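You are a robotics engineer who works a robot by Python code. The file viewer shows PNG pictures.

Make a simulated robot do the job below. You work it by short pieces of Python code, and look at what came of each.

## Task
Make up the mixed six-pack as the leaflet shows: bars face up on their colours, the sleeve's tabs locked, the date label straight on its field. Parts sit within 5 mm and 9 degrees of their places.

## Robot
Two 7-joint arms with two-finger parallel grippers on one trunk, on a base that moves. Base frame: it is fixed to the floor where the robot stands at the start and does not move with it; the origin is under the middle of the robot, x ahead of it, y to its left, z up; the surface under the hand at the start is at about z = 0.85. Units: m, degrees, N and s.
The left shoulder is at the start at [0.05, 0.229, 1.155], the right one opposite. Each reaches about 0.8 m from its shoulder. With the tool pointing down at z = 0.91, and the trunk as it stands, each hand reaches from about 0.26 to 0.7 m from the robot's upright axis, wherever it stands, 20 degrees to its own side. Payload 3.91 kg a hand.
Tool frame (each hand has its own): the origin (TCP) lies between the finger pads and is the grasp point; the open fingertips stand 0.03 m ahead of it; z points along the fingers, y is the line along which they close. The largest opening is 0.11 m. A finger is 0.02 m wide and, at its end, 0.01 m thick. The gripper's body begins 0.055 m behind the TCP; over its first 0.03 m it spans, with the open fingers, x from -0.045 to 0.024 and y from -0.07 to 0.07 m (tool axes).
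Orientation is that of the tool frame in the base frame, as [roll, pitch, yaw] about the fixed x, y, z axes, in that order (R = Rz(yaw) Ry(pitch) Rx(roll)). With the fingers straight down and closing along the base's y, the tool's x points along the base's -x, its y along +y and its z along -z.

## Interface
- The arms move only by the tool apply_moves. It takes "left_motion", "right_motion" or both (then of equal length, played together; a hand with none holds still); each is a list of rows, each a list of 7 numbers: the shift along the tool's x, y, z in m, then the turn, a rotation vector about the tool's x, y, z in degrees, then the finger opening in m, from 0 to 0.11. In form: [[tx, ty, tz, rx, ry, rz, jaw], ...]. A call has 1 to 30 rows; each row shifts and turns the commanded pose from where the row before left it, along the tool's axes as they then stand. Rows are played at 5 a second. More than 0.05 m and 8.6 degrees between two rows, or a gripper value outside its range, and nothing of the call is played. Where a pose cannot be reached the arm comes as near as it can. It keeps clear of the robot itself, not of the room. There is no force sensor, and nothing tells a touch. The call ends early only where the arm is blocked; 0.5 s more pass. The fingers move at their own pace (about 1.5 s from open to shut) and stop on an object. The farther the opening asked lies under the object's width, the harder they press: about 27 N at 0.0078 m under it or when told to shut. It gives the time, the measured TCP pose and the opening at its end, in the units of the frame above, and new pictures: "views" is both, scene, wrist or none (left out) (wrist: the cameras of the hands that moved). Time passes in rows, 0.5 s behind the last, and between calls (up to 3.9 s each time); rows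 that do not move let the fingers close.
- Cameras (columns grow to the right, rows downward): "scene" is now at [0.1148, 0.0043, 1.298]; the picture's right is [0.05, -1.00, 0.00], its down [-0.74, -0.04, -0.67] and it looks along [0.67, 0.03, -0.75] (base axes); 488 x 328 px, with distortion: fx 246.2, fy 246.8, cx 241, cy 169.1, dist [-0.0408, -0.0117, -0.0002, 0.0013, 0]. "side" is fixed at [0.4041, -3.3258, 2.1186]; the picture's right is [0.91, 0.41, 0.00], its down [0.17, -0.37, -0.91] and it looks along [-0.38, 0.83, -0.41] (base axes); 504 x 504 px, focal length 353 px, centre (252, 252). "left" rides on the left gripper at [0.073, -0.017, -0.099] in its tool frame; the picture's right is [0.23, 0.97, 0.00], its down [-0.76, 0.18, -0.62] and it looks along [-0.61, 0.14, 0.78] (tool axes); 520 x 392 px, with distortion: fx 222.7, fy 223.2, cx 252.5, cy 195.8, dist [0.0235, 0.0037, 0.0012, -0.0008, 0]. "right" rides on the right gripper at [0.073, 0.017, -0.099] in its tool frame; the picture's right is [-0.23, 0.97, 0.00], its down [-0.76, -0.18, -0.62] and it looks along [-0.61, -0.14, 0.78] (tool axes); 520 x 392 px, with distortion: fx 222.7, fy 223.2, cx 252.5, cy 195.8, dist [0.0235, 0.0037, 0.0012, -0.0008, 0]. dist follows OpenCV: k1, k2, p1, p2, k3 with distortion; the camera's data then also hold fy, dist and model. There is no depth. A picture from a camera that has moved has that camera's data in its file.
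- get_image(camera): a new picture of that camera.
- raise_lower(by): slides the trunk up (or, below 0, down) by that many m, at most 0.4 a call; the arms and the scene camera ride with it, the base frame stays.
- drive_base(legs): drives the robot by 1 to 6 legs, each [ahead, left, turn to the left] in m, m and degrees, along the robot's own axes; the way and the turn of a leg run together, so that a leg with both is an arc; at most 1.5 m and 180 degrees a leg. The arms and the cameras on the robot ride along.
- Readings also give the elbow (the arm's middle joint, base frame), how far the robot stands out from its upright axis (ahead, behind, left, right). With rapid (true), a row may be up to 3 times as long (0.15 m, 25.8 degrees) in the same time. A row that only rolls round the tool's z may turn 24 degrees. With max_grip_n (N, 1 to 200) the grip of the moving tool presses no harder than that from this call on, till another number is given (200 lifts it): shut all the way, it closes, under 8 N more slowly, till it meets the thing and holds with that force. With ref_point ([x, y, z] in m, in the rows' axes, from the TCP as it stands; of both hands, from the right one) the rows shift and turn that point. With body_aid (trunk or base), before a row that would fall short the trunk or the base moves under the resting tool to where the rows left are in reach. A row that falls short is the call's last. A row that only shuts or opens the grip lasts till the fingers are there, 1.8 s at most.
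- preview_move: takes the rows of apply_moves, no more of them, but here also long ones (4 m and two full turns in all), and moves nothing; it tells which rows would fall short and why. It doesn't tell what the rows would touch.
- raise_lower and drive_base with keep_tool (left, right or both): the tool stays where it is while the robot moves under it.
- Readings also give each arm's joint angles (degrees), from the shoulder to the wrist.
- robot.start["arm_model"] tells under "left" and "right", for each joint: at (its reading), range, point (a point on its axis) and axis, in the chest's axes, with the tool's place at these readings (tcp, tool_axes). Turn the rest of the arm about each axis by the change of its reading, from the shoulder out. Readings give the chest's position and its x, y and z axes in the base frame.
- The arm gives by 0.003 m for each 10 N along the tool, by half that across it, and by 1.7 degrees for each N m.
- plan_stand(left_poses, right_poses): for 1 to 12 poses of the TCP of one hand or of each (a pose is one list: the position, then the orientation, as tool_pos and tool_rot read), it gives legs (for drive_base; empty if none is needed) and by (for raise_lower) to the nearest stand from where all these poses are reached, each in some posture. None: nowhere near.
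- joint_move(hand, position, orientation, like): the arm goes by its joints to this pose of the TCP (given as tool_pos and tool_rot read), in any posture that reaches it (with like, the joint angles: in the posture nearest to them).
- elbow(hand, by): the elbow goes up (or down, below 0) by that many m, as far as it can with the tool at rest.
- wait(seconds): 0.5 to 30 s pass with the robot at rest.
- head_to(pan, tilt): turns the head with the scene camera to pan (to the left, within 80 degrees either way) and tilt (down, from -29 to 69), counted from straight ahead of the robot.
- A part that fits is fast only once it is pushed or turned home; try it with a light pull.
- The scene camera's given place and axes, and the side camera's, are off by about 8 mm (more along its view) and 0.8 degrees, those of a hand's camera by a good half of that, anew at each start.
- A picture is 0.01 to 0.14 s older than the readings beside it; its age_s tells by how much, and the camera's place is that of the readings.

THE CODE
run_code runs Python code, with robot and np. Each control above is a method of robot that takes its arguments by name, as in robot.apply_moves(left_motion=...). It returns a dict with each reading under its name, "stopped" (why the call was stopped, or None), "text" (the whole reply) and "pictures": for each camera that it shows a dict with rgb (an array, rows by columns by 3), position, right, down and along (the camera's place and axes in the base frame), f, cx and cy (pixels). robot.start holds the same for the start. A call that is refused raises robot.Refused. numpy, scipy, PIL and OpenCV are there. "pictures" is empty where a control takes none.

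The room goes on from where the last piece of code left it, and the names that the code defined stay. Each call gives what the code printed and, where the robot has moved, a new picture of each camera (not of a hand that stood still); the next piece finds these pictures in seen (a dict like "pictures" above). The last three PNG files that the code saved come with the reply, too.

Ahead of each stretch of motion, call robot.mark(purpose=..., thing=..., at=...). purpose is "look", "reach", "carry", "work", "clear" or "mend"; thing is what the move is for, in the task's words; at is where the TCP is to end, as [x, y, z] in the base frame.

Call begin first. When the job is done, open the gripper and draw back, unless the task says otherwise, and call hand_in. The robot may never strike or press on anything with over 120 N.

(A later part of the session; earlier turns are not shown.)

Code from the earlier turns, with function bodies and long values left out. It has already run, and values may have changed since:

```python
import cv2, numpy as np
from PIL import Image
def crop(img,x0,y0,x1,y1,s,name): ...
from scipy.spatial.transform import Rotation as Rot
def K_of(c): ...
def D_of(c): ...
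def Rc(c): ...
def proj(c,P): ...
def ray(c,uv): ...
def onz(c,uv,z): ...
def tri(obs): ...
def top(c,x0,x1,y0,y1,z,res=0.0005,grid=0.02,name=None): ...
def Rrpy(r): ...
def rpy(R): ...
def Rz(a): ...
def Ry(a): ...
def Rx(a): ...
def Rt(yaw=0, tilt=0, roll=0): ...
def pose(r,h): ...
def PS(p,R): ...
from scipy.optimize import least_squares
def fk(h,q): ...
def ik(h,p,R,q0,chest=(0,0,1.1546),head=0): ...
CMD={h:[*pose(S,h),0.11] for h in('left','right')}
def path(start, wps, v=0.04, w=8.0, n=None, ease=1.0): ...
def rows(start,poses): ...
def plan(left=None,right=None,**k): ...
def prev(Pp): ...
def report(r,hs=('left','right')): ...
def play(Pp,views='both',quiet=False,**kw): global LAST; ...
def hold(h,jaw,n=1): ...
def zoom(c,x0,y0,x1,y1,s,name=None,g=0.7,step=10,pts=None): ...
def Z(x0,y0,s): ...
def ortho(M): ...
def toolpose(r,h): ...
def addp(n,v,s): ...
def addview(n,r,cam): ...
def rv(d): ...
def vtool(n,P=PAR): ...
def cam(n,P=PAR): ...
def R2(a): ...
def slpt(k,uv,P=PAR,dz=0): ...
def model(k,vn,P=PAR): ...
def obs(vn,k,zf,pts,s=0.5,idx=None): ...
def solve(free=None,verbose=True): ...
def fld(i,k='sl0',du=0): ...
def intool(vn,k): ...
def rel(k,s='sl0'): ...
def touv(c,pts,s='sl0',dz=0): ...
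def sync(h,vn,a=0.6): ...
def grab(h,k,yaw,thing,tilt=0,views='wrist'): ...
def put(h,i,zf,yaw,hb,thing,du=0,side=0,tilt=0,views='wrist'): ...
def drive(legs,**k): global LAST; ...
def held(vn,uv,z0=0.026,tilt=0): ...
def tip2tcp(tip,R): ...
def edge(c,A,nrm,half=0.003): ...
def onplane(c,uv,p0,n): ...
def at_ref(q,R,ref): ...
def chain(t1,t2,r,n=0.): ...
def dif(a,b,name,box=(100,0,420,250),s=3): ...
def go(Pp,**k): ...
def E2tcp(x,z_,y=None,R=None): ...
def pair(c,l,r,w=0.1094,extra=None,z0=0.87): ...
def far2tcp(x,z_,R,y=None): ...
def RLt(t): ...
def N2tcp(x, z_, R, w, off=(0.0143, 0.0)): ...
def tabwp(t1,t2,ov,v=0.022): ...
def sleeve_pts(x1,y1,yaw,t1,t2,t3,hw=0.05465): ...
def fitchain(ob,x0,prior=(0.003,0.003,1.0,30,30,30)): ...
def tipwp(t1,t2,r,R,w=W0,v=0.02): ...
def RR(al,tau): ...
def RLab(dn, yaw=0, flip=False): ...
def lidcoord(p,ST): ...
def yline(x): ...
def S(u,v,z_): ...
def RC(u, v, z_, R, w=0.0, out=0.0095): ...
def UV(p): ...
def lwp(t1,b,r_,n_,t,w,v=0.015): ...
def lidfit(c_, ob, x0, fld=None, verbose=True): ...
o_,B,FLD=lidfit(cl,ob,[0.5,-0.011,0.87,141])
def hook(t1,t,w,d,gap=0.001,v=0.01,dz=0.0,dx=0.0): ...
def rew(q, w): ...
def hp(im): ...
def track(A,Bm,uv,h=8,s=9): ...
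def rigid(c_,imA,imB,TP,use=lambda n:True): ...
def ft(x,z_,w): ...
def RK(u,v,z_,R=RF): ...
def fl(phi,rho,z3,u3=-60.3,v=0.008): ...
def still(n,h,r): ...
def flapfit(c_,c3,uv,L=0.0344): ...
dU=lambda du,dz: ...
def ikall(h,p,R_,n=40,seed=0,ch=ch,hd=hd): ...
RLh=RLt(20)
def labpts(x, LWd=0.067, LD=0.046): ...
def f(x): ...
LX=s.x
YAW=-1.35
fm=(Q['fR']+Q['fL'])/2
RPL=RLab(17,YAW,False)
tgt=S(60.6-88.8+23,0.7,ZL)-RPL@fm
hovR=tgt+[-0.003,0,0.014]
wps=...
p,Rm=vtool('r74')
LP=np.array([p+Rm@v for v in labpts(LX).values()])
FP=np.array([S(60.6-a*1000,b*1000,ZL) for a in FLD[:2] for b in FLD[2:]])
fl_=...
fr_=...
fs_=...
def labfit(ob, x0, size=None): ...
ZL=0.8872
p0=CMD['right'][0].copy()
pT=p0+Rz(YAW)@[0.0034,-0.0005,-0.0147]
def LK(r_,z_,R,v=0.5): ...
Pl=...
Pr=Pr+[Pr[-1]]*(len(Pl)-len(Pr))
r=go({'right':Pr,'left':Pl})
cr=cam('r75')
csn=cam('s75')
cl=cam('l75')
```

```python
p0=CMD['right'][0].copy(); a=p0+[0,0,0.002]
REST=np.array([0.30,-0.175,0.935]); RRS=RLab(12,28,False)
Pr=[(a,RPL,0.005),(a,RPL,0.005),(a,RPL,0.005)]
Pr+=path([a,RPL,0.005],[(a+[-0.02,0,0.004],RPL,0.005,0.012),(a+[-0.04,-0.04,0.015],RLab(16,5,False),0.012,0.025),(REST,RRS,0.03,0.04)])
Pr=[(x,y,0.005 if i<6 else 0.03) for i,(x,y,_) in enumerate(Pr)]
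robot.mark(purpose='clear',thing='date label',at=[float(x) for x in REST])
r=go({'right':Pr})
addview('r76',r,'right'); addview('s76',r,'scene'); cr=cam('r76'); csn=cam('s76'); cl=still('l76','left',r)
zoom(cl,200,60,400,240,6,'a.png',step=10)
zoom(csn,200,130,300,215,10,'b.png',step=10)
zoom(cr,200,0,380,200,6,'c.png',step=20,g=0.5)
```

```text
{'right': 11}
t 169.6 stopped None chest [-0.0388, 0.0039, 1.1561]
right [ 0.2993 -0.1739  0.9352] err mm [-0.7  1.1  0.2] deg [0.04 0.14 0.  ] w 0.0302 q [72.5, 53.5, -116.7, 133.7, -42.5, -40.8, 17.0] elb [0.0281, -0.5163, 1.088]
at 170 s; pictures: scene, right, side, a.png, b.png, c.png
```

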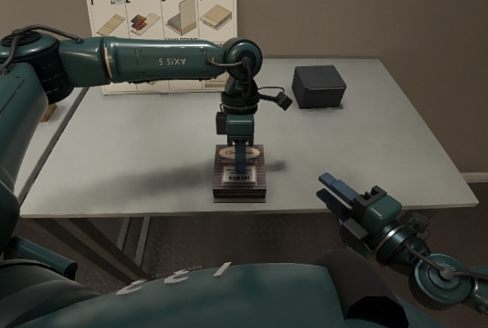

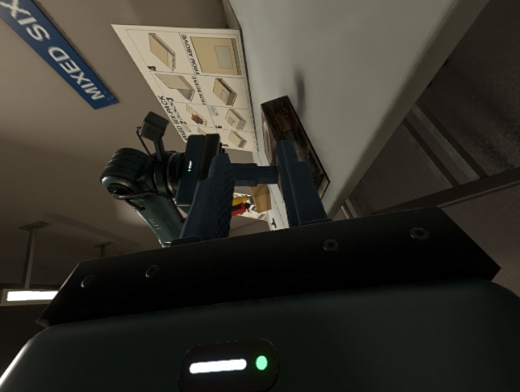

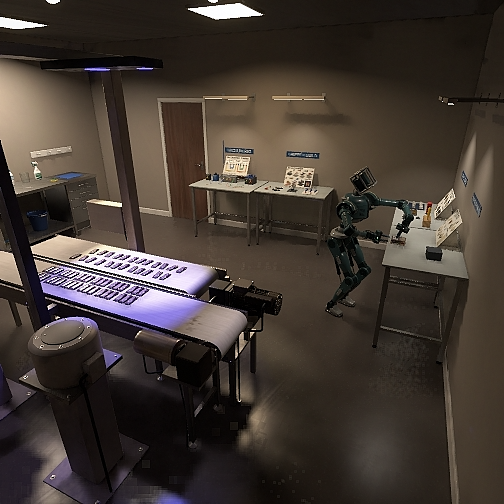

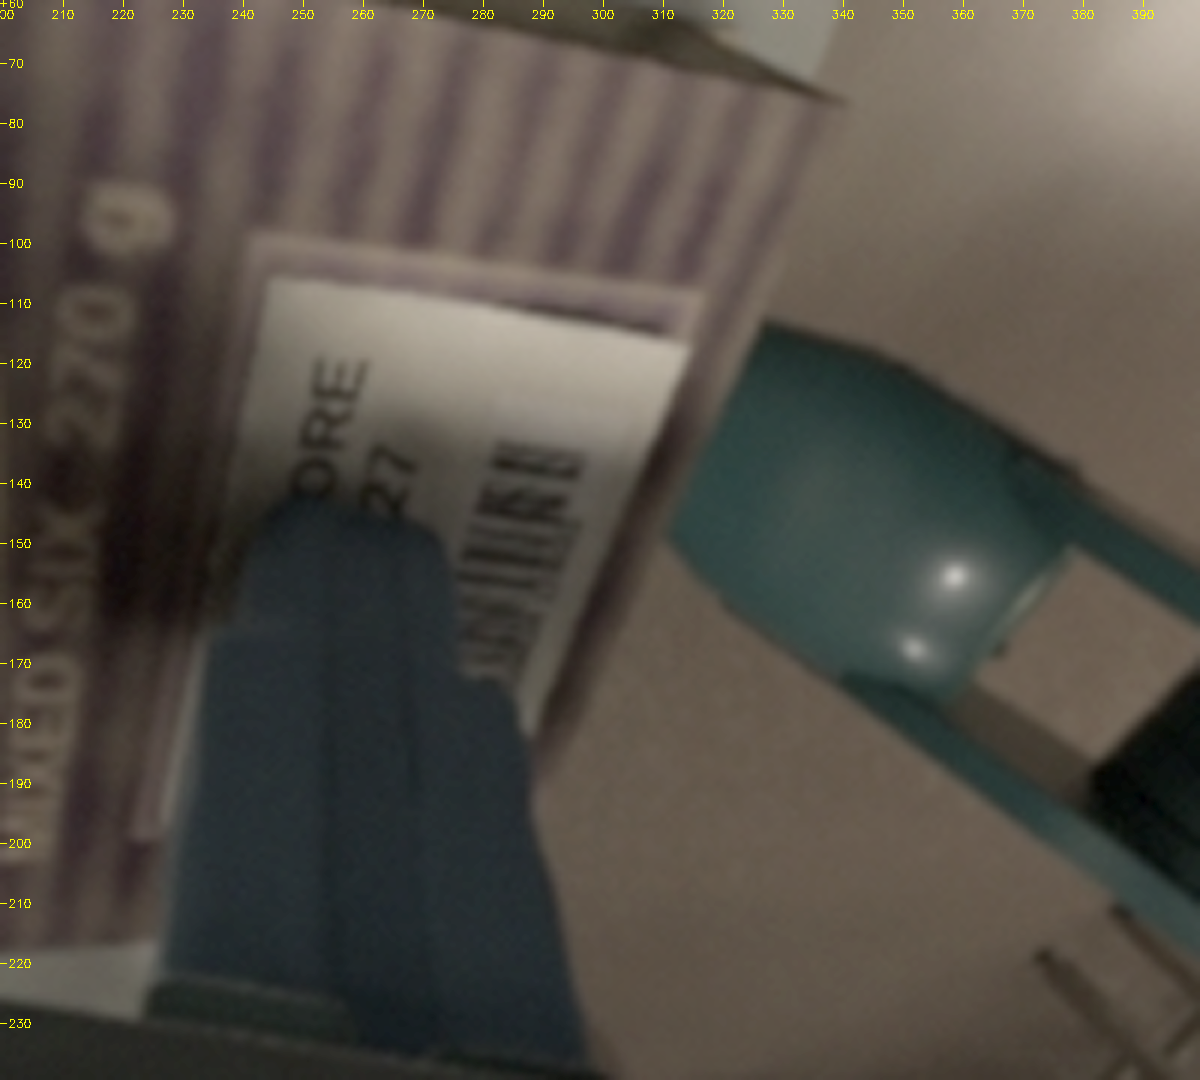

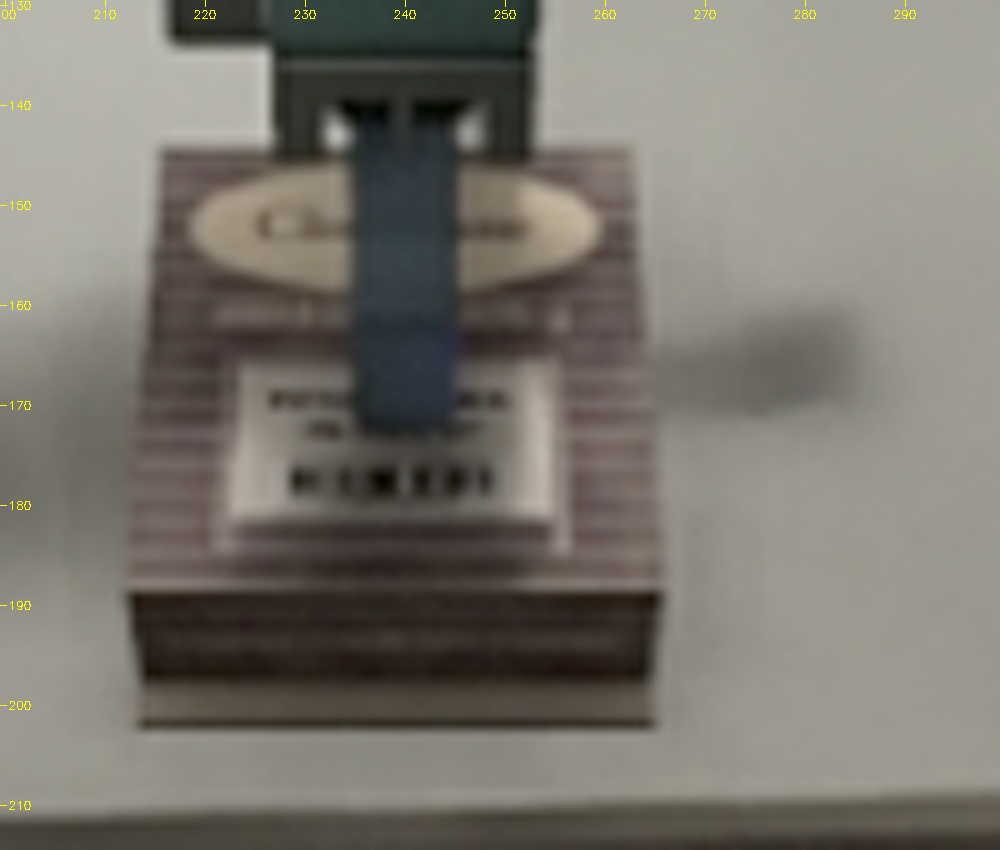

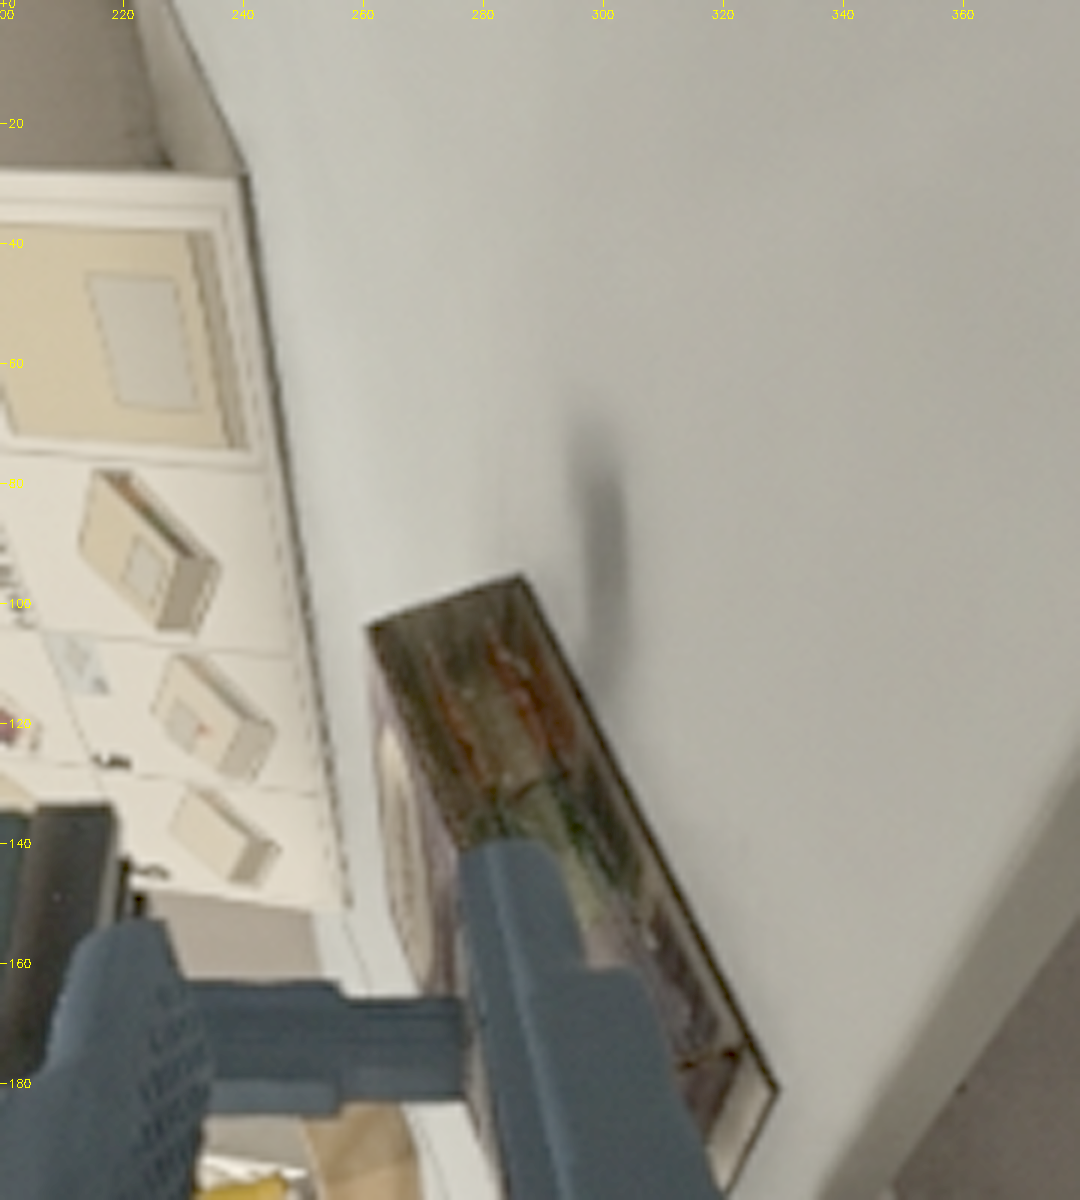

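```python
R0_=RLt(0)
def LD(r_,v,z_,R=R0_): return tip2tcp(S(60.6-r_,v,z_),R)+[0.0008,0,0]
ZP=0.8853; ZU=0.8945
pl=CMD['left'][0].copy()
Pl=[(pl+[0,0,0.004],RLh,0.0)]
Pl+=path(list(Pl[-1]),[(LD(82,0.5,0.899,RLt(14)),RLt(14),0.0,0.01),(LD(96,0.5,0.899),R0_,0.008,0.012),(LD(96,0.5,0.890),R0_,0.008,0.005),(LD(96,0.5,ZP),R0_,0.008,0.003)])
Pl=[(a,b,0.0 if i<2 else 0.008) for i,(a,b,_) in enumerate(Pl)]; Pl+=[Pl[-1]]
for a in Pl: print(UV(a[0]+a[1]@[0,0,0.03]),a[2])
Pr=[(CMD['right'][0],CMD['right'][1],min(0.09,0.03+0.012*(i+1))) for i in range(len(Pl))]
robot.mark(purpose='work',thing='date label (press it on)',at=[float(x) for x in Pl[-1][0]])
r=go({'left':Pl,'right':Pr})
addview('r77',r,'right'); addview('s77',r,'scene'); addview('l77',r,'left'); cr=cam('r77'); csn=cam('s77'); cl=cam('l77')
zoom(cl,160,60,360,240,6,'a.png',step=10)
zoom(csn,200,130,300,215,10,'b.png',step=10)
zoom(cr,245,85,345,225,8,'c.png',step=10,g=0.45)
```

```text
[-18.5  -0.5 892. ] 0.0
[-19.    0.1 896.3] 0.0
[-23.    0.6 899. ] 0.008
[-32.9   0.6 899. ] 0.008
[-34.6   0.5 898.4] 0.008
[-34.6   0.5 893.4] 0.008
[-34.6   0.5 889. ] 0.008
[-34.6   0.5 886.3] 0.008
[-34.6   0.5 885.3] 0.008
[-34.6   0.5 885.3] 0.008
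{'left': 10, 'right': 10}
t 171.7 stopped None chest [-0.0388, 0.0042, 1.1562]
left [ 0.3723 -0.0107  0.9178] err mm [-0.1 -1.7  2.5] deg [ 0.1  -0.    0.05] w 0.0078 q [88.8, 39.5, -97.9, 115.5, -94.6, 82.7, 4.8] elb [0.3846, 0.2877, 1.1493]
right [ 0.2998 -0.1734  0.9355] err mm [-0.2  1.6  0.5] deg [0.09 0.05 0.  ] w 0.0899 q [72.5, 53.5, -116.6, 133.7, -42.5, -40.8, 17.0] elb [0.0281, -0.5163, 1.088]
at 172 s; pictures: scene, right, left, side, a.png, b.png, c.png
```

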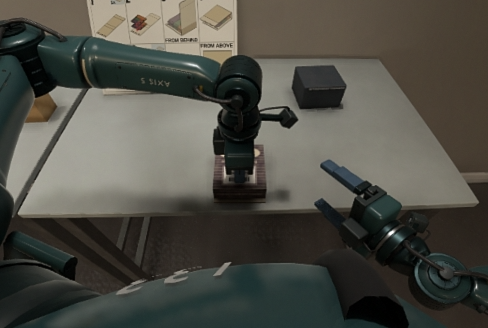

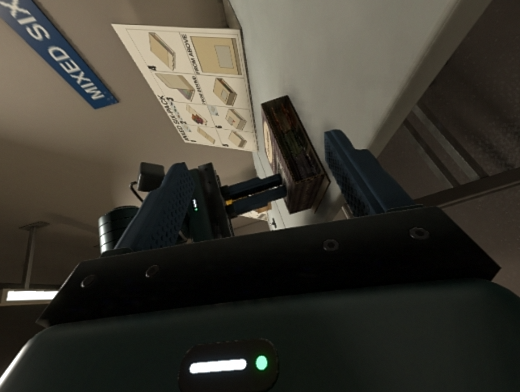

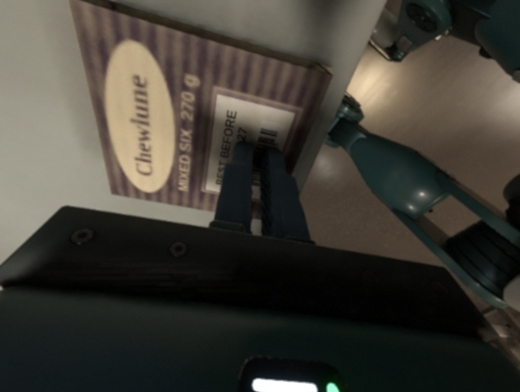

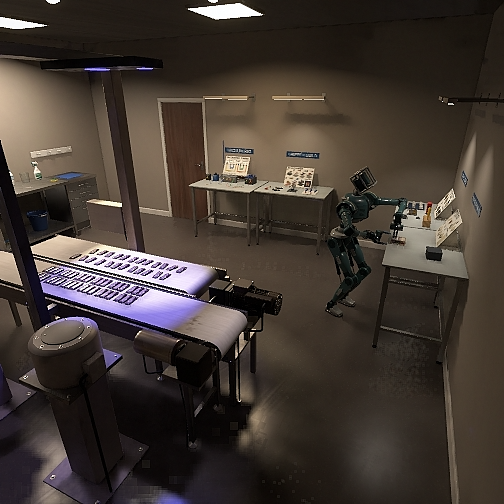

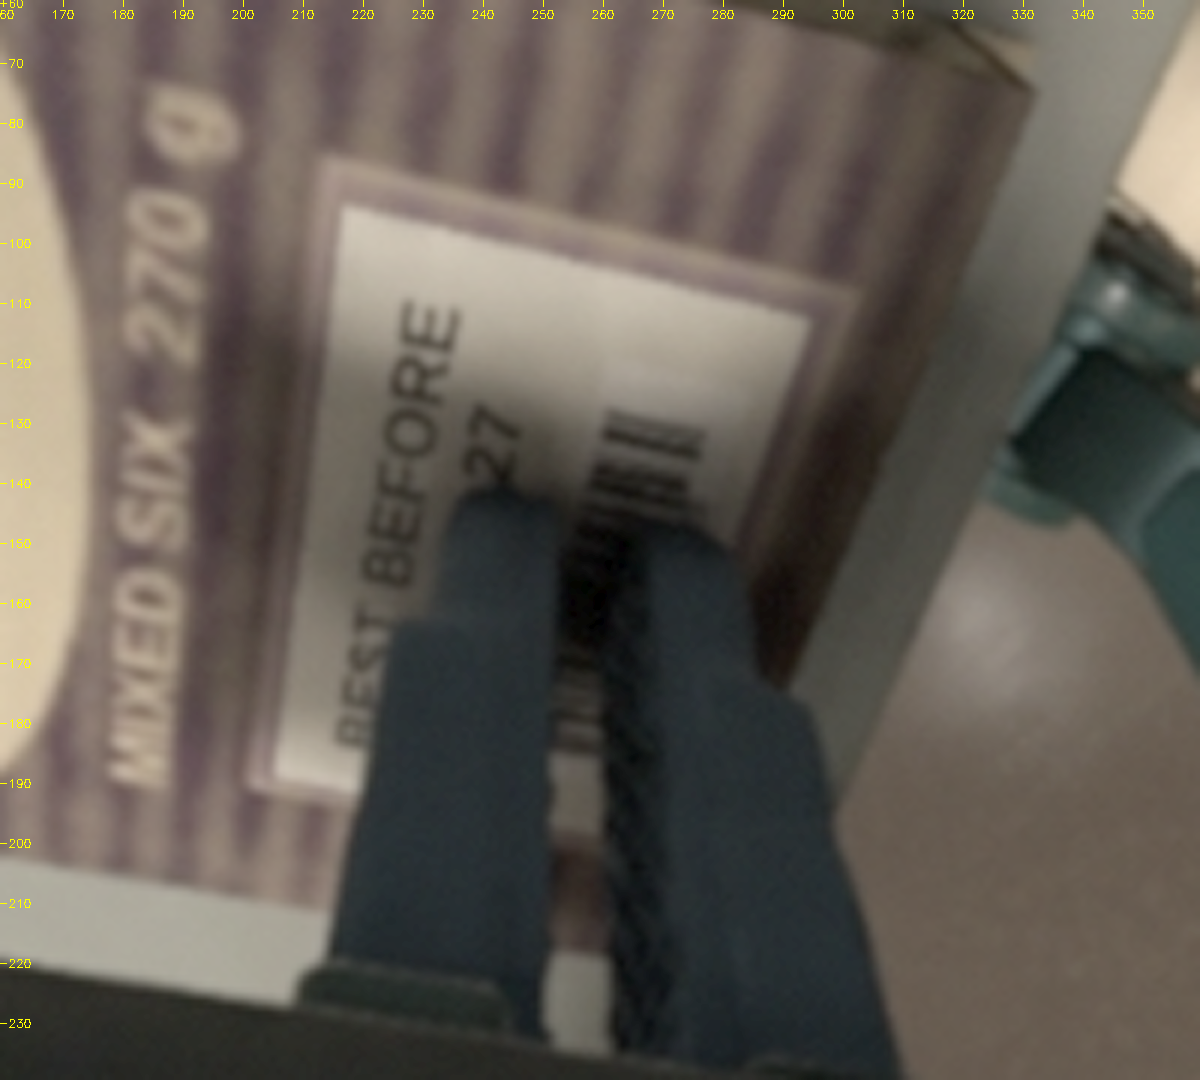

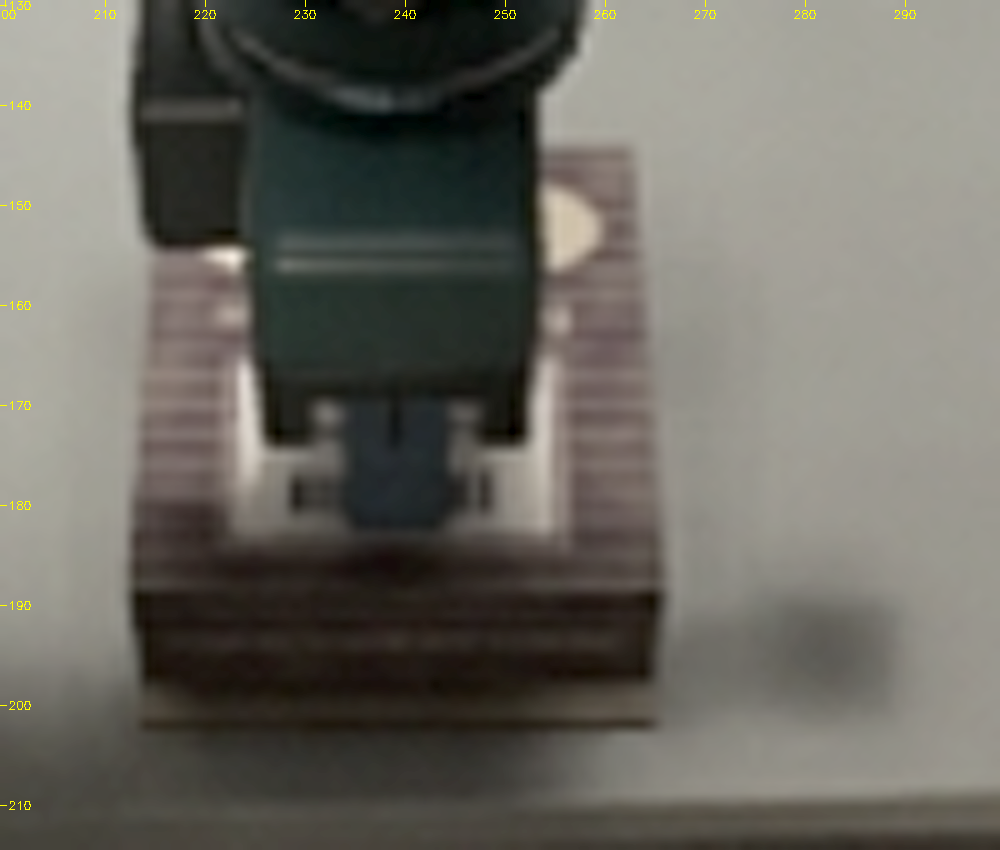

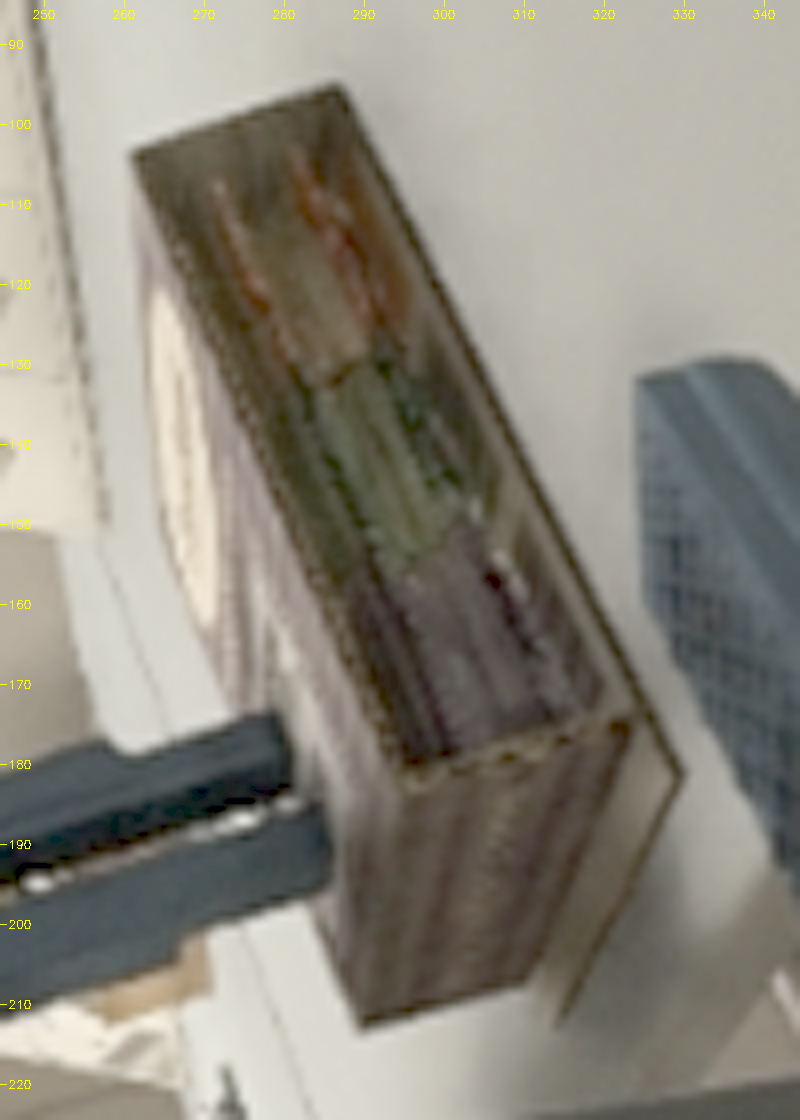

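```python
ims=[robot.get_image(camera='right')['pictures']['right']['rgb'].astype(float) for _ in range(6)]
av=np.mean(ims,0).astype(np.uint8)
# pack pose from its corners in this picture
KP={'c1R':((60.6,-54.65,0.8502),(287,95)),'c2R':((60.6,-54.65,0.8872),(260.7,103.5)),'c3R':((-61.3,-54.65,0.8872),(294,183)),'fR':((-73,-54.65,0.8508),(330,181)),'c3L':((-61.3,54.65,0.8872),(289.5,213)),'fL':((-73,54.65,0.8508),(314.5,212.5))}
def SP_(x,u,v,z_): c_=S(0,0,0.868); return c_+Rot.from_rotvec(x[3:]).apply(S(u,v,z_)-c_)+x[:3]
s=least_squares(lambda x:np.r_[np.concatenate([proj(cr,SP_(x,*a))[0]-b for a,b in KP.values()]),x[3:]*20],np.zeros(6),x_scale=0.001); print((s.x[:3]*1000).round(1),np.degrees(s.x[3:]).round(1),s.fun[:-3].round(1)); xs=s.x
pts=[SP_(xs,u,-51.6,z_) for u in(-56.8,-20,-18.4,18.4,20,56.8) for z_ in(0.8592,0.8745)]
g=np.clip(av.astype(float)*2.6,0,255).astype(np.uint8)
a=zoom(g,255,90,335,190,9,step=10,g=0.7,pts=proj(cr,pts)); b=zoom(g,255,90,335,190,9,step=10,g=0.7); Image.fromarray(np.hstack([a,b])).save('a.png')
# rectified view of the plane of the fins' ends
us=np.arange(-70,70,0.125); zs=np.arange(0.892,0.846,-0.000125)
def rect(v):
    G=np.array([[u,v,z_] for z_ in zs[[0,-1]] for u in us[[0,-1]]]); P00,P01,P10,_=[SP_(xs,*a) for a in G]
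    A,Bq=np.meshgrid(np.linspace(0,1,len(us)),np.linspace(0,1,len(zs))); W=P00+A[...,None]*(P01-P00)+Bq[...,None]*(P10-P00)
    m=proj(cr,W.reshape(-1,3)).reshape(len(zs),len(us),2).astype(np.float32); im=cv2.remap(g,m[...,0],m[...,1],cv2.INTER_CUBIC); im=(255*(im/255.)**0.7).astype(np.uint8)
    for u in(-56.8,-20,-18.4,18.4,20,56.8): x=int((u+70)*8); cv2.line(im,(x,0),(x,25),(255,0,0),1); cv2.line(im,(x,len(zs)-25),(x,len(zs)),(255,0,0),1)
    for u in range(-60,70,10): cv2.putText(im,str(u),((u+70)*8-8,len(zs)-4),0,0.4,(255,255,0),1)
    return im
Image.fromarray(np.vstack([rect(-51.6),rect(-42.5)])).save('b.png')
```

```text
[3.  1.  0.7] [-0.1 -0.3 -0.3] [ 0.1 -0.  -0.3  0.1  0.1 -0.4 -0.1  0.4 -0.1 -0.   0.1  0. ]
at 172 s; pictures: a.png, b.png
```

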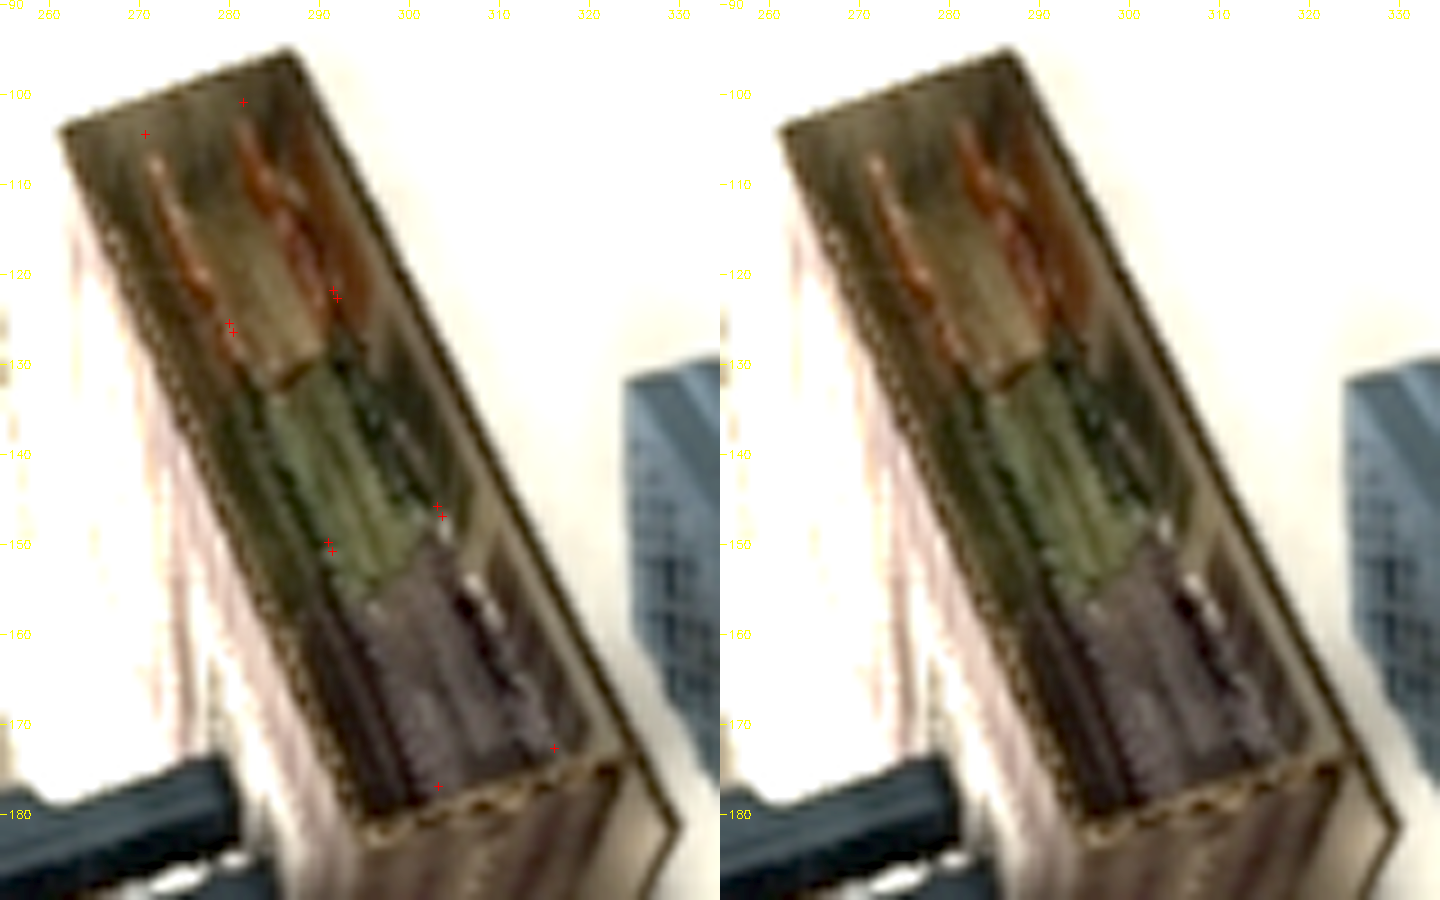

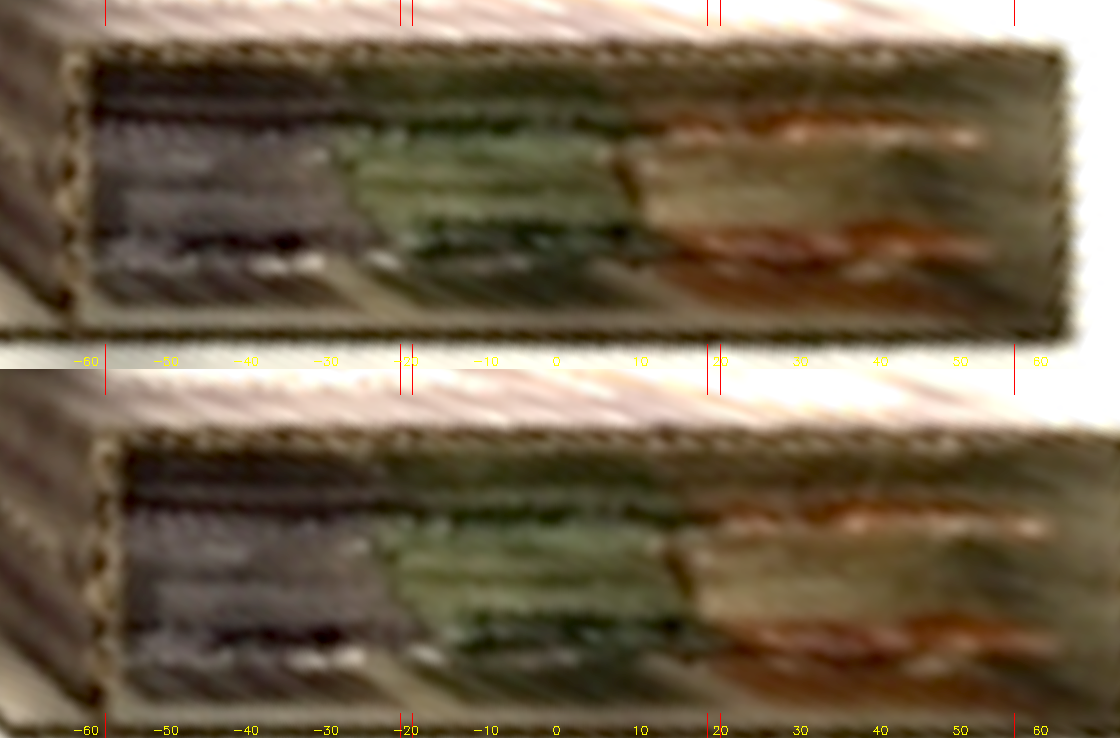

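```python
W3=0.013; Pl=[]
for r_,v in[(94.5,20),(82.5,-20)]:
    st=list(Pl[-1]) if Pl else CMD['left']; up=st[0]+[0,0,0.0075]
    seg=[(st[0]+[0,0,0.004],R0_,st[2])]; seg+=path(list(seg[-1]),[(up+0.2*(LD(r_,v,ZP)-st[0]),R0_,W3,0.012),(LD(r_,v,0.8925),R0_,W3,0.016),(LD(r_,v,0.8850),R0_,W3,0.004)])
    Pl+=[(a,b,st[2] if i<1 else W3) for i,(a,b,_) in enumerate(seg)]; Pl.append(Pl[-1])
n1=len(Pl)
for a in Pl: print(UV(a[0]+a[1]@[0,0,0.03]),a[2])
robot.mark(purpose='work',thing='date label (press it on)',at=[float(x) for x in Pl[-1][0]])
r=go({'left':Pl},views='wrist')
RV=Rx(15)@RLt(0); print(RV[:,2]); pv=tip2tcp([0.445,-0.088,0.912],RV)
st=CMD['left']; Pl=[(st[0]+[0,0,0.005],R0_,W3)]; Pl+=path(list(Pl[-1]),[(st[0]+[0.012,-0.012,0.022],R0_,0.02,0.02),(pv,RV,0.06,0.025)])
Pl=[(a,b,W3 if i<2 else 0.06) for i,(a,b,_) in enumerate(Pl)]
robot.mark(purpose='clear',thing='date label',at=[float(x) for x in pv])
r=go({'left':Pl})
addview('s78',r,'scene'); addview('l78',r,'left'); csn=cam('s78'); cl=cam('l78')
zoom(cl,200,110,420,250,6,'a.png',step=10,g=0.5)
zoom(csn,200,130,300,215,10,'b.png',step=10)
```

```text
[-34.6   0.5 889.3] 0.008
[-34.3   4.1 892.8] 0.013
[-33.2  18.9 892.6] 0.013
[-33.1  20.  891.3] 0.013
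[-33.1  20.  887.5] 0.013
[-33.1  20.  885. ] 0.013
[-33.1  20.  885. ] 0.013
[-33.1  20.  889. ] 0.013
[-31.7  15.3 891.8] 0.013
[-27.3   0.7 892.6] 0.013
[-22.1 -16.7 892.5] 0.013
[-21.1 -20.  891.9] 0.013
[-21.1 -20.  887.7] 0.013
[-21.1 -20.  885. ] 0.013
[-21.1 -20.  885. ] 0.013
{'left': 15}
t 174.8 stopped None chest [-0.0393, 0.0041, 1.1556]
left [ 0.3855 -0.03    0.9194] err mm [ 0.  -0.1  4.4] deg [ 0.2  -0.2   0.05] w 0.0128 q [89.7, 35.5, -98.2, 110.1, -93.4, 82.4, 3.3] elb [0.3902, 0.2667, 1.1492]
[ 0.      0.2588 -0.9659]
{'left': 7}
t 176.7 stopped None chest [-0.0392, 0.0036, 1.1535]
left [ 0.4457 -0.0953  0.9413] err mm [0.7 0.5 0.3] deg [ 0.1  -0.06 -0.32] w 0.0602 q [92.6, 13.4, -99.6, 77.7, -87.4, 96.7, -8.0] elb [0.3927, 0.1479, 1.1635]
at 177 s; pictures: scene, left, side, a.png, b.png
```

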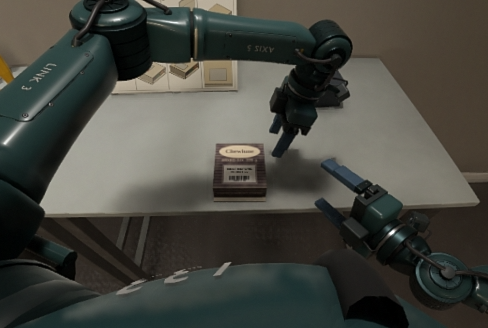

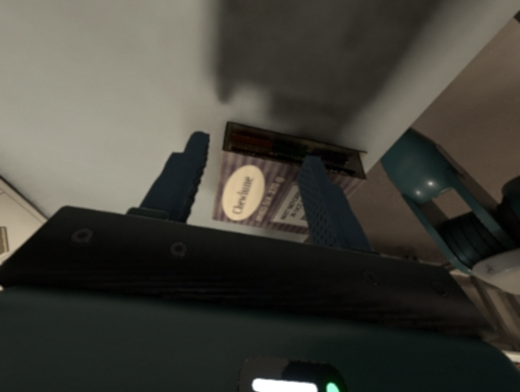

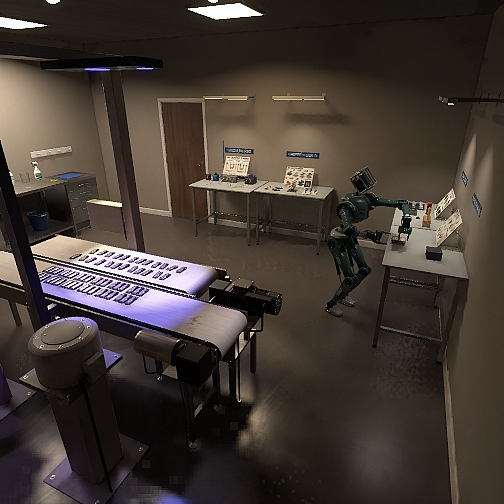

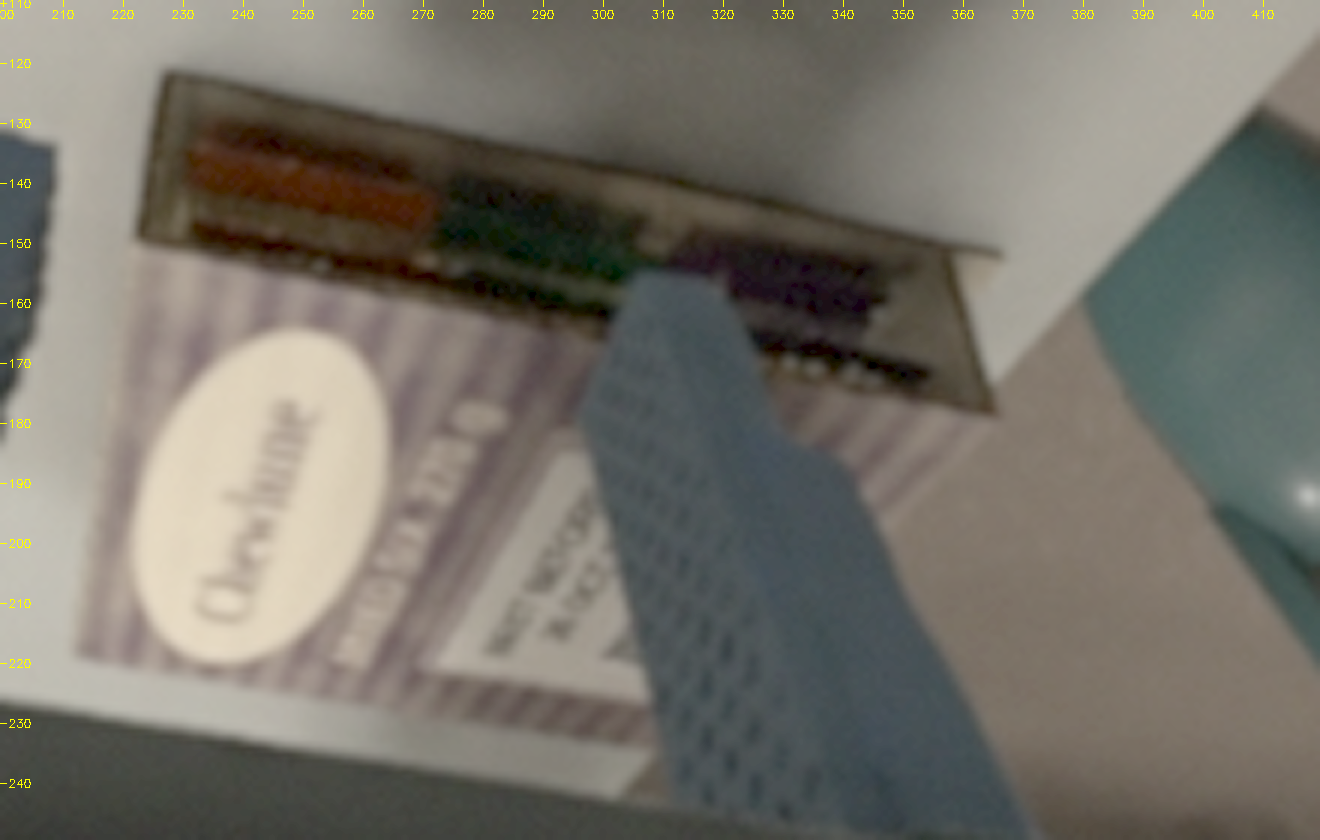

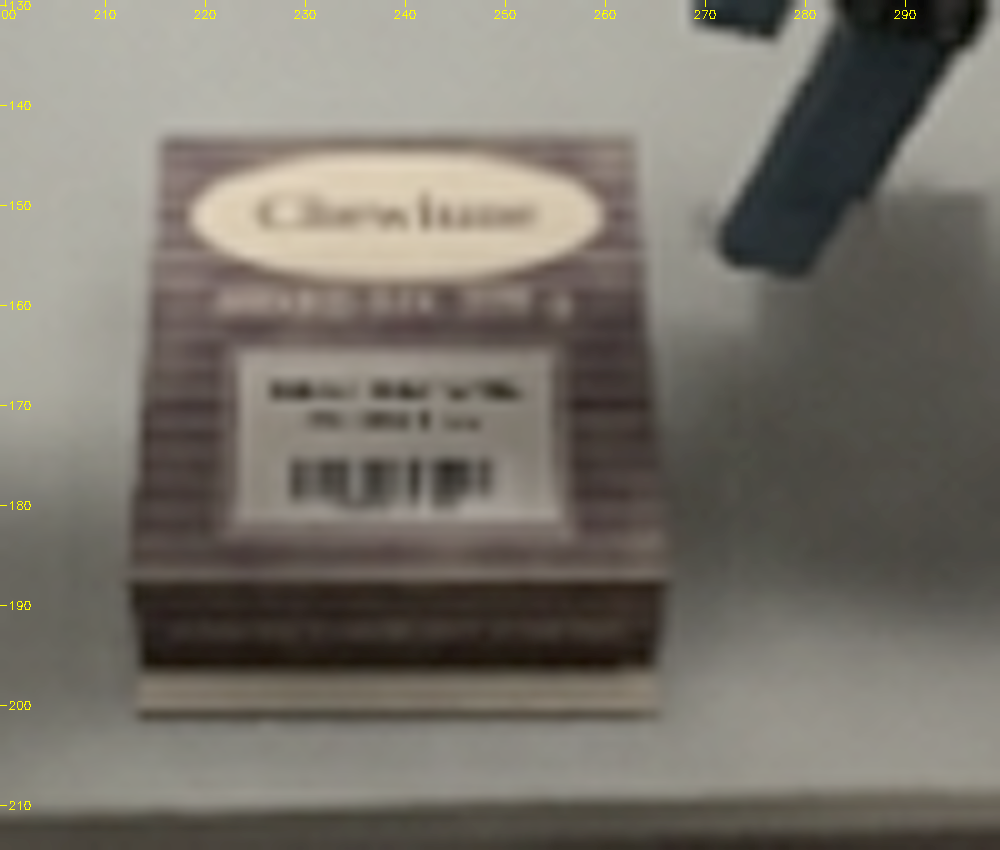

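```python
import inspect
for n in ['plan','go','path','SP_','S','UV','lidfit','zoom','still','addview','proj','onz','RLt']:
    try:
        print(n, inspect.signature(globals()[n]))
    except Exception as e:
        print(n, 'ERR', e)
for k in ['KP','X1','cl']:
    v=globals().get(k)
    print(k, type(v), v if not isinstance(v,dict) else list(v.keys()))
print(CMD)
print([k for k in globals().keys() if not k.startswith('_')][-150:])
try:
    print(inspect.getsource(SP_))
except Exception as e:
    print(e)
```

```text
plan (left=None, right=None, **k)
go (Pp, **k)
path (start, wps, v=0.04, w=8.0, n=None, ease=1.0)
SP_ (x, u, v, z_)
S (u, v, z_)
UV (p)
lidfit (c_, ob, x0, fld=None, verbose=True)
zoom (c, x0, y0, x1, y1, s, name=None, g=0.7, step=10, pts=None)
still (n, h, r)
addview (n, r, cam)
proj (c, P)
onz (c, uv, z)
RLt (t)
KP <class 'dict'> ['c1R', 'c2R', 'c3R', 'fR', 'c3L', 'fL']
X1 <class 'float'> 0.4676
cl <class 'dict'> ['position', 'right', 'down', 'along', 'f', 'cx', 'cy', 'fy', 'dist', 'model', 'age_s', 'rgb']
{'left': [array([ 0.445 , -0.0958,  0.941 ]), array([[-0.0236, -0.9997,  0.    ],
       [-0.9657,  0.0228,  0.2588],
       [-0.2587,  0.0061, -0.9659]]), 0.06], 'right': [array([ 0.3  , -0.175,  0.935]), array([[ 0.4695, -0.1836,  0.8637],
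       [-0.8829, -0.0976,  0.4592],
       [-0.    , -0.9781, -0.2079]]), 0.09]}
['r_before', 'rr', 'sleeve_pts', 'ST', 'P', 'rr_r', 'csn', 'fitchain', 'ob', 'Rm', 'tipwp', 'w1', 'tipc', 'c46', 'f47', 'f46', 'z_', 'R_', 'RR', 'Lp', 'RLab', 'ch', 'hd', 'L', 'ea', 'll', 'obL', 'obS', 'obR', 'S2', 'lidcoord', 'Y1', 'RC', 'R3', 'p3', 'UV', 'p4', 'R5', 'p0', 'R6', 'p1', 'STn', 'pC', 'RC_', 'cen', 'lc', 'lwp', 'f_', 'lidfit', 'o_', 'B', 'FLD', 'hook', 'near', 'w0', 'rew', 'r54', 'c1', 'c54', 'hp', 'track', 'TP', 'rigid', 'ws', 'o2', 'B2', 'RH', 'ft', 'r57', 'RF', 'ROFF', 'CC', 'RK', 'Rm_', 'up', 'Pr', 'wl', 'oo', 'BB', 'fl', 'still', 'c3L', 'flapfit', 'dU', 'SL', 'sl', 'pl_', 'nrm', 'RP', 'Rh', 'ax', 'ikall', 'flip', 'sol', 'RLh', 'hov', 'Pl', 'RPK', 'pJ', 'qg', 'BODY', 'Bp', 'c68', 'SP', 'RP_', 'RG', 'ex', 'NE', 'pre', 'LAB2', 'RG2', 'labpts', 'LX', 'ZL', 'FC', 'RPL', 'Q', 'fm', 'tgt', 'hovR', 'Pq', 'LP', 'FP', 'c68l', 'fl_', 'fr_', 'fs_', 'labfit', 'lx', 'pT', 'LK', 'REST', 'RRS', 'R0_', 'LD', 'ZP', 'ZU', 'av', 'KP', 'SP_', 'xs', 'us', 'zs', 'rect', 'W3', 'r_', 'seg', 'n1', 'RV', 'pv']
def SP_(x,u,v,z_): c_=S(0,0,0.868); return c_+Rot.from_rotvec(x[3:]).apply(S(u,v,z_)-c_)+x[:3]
at 177 s; pictures: none, as the robot has not moved
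```

```python
print(KP)
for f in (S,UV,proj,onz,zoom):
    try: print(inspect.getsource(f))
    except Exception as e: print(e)
from scipy.optimize import least_squares
obs={'c1R':(227,121),'c2R':(222.5,149.5),'c3R':(365.5,178.5),'fR':(366.5,151.5)}
def res(x):
    r=[]
    for k,uv in obs.items():
        r+=list(np.array(proj(cl,SP_(x,*KP[k])))-np.array(uv))
    r+=list(x[:3]/0.004*0.5)+list(x[3:]/0.02*0.5)
    return np.array(r)
s_=least_squares(res,np.zeros(6)); print(np.round(s_.x,4), np.round(res(s_.x),2))
x=s_.x
def solve_uv(px,z):
    f=lambda q: np.array(proj(cl,SP_(x,q[0],q[1],z)))-np.array(px)
    return least_squares(f,[0.0,-0.05]).x
def solve_uz(px,v):
    f=lambda q: np.array(proj(cl,SP_(x,q[0],v,q[1])))-np.array(px)
    return least_squares(f,[0.0,0.868]).x
for nm,px,z in [('T2 rear',(231.5,147.5),0.8745),('T1 rear',(230.5,134),0.8592),('H1/T1',(273,143),0.8592),('C2 front',(354,172),0.8745),('C1 front',(347,158),0.8592)]:
    print(nm,np.round(solve_uv(px,z),4),np.round(solve_uz(px,-0.0516),4))
```

```text
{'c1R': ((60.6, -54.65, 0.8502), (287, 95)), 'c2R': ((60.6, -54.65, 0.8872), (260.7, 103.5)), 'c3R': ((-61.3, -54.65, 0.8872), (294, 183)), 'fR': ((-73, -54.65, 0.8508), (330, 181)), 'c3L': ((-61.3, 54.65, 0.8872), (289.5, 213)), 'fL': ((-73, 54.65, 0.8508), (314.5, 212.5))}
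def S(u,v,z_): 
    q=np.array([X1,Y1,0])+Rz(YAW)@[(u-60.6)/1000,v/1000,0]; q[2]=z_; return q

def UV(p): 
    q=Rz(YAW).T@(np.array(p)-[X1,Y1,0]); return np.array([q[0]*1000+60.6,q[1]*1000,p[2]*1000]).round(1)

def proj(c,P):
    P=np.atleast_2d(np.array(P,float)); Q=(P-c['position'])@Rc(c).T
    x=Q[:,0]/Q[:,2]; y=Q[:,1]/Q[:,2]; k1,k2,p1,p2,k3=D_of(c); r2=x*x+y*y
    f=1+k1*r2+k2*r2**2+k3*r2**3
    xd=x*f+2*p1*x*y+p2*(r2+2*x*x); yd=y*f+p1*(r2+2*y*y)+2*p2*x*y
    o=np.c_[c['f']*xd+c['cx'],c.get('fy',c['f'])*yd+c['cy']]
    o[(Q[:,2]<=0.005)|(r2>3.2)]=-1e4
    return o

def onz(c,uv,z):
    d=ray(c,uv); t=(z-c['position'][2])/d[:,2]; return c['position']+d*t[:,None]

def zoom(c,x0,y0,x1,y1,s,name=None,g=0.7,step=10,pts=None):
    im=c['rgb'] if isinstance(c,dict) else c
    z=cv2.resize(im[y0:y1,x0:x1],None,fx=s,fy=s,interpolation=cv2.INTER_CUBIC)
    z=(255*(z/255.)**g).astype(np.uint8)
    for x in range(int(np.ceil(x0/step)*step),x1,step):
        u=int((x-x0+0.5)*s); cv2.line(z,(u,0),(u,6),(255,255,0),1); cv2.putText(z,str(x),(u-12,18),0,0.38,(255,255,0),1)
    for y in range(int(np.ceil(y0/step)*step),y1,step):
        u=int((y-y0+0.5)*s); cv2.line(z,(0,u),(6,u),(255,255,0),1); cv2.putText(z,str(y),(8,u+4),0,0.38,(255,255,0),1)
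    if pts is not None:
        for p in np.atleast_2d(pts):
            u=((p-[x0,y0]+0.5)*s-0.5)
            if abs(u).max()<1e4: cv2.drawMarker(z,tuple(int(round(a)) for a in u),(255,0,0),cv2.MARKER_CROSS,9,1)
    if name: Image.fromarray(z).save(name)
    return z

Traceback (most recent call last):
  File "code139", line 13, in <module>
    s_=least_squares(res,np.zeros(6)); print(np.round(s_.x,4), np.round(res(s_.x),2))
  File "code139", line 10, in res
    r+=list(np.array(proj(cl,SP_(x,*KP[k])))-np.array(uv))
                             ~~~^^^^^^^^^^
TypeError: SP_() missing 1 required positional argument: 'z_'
at 177 s; pictures: none, as the robot has not moved
```

```python
obs={'c1R':(227,121),'c2R':(222.5,149.5),'c3R':(365.5,178.5),'fR':(366.5,151.5)}
def res(x):
    r=[]
    for k,uv in obs.items():
        r+=list(proj(cl,SP_(x,*KP[k][0]))[0]-np.array(uv))
    r+=list(proj(cl,SP_(x,60.6,54.65,0.8872))[0]-np.array((212,219)))
    r+=list(x[:3]/0.004*0.5)+list(x[3:]/0.02*0.5)
    return np.array(r)
s_=least_squares(res,np.zeros(6)); print(np.round(s_.x,4), np.round(res(s_.x),2))
x=s_.x
def solve_uv(px,z):
    f=lambda q: proj(cl,SP_(x,q[0],q[1],z))[0]-np.array(px)
    return least_squares(f,[0.0,-50.]).x
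def solve_uz(px,v):
    f=lambda q: proj(cl,SP_(x,q[0],v,q[1]/1000))[0]-np.array(px)
    return least_squares(f,[0.0,868.]).x
for nm,px,z in [('T2 rear',(231.5,147.5),0.8745),('T1 rear',(230.5,134),0.8592),('H1/T1',(273,143),0.8592),('C2 front',(354,172),0.8745),('C1 front',(347,158),0.8592)]:
    print(nm,np.round(solve_uv(px,z),1),np.round(solve_uz(px,-51.6),1))
pts=[]
for z in (0.8592,0.8745):
    for u in (56.8,20,18.4,-18.4,-20,-56.8):
        pts.append(proj(cl,SP_(x,u,-51.6,z))[0])
zoom(cl,200,105,380,200,6,'a.png',g=0.55,pts=np.array(pts))
zoom(cl,200,105,380,200,6,'b.png',g=0.55)
Image.fromarray(cl['rgb']).resize((1040,784),Image.BICUBIC).save('c.png')
```

```text
[ 0.0026 -0.0003 -0.0005  0.0055 -0.0092 -0.003 ] [ 0.67 -0.28 -0.37  0.34 -0.38 -0.2   0.29 -0.04 -0.14  0.21  0.33 -0.04 -0.06  0.14 -0.23 -0.08]
T2 rear [ 53.6 -47.4] [ 53.7 879.1]
T1 rear [ 56.3 -48.5] [ 56.3 863. ]
H1/T1 [ 17.8 -48.6] [ 18.8 863. ]
C2 front [-58.5 -47.7] [-55.  878.9]
C1 front [-54.1 -49.1] [-51.9 862.3]
at 177 s; pictures: a.png, b.png, c.png
```

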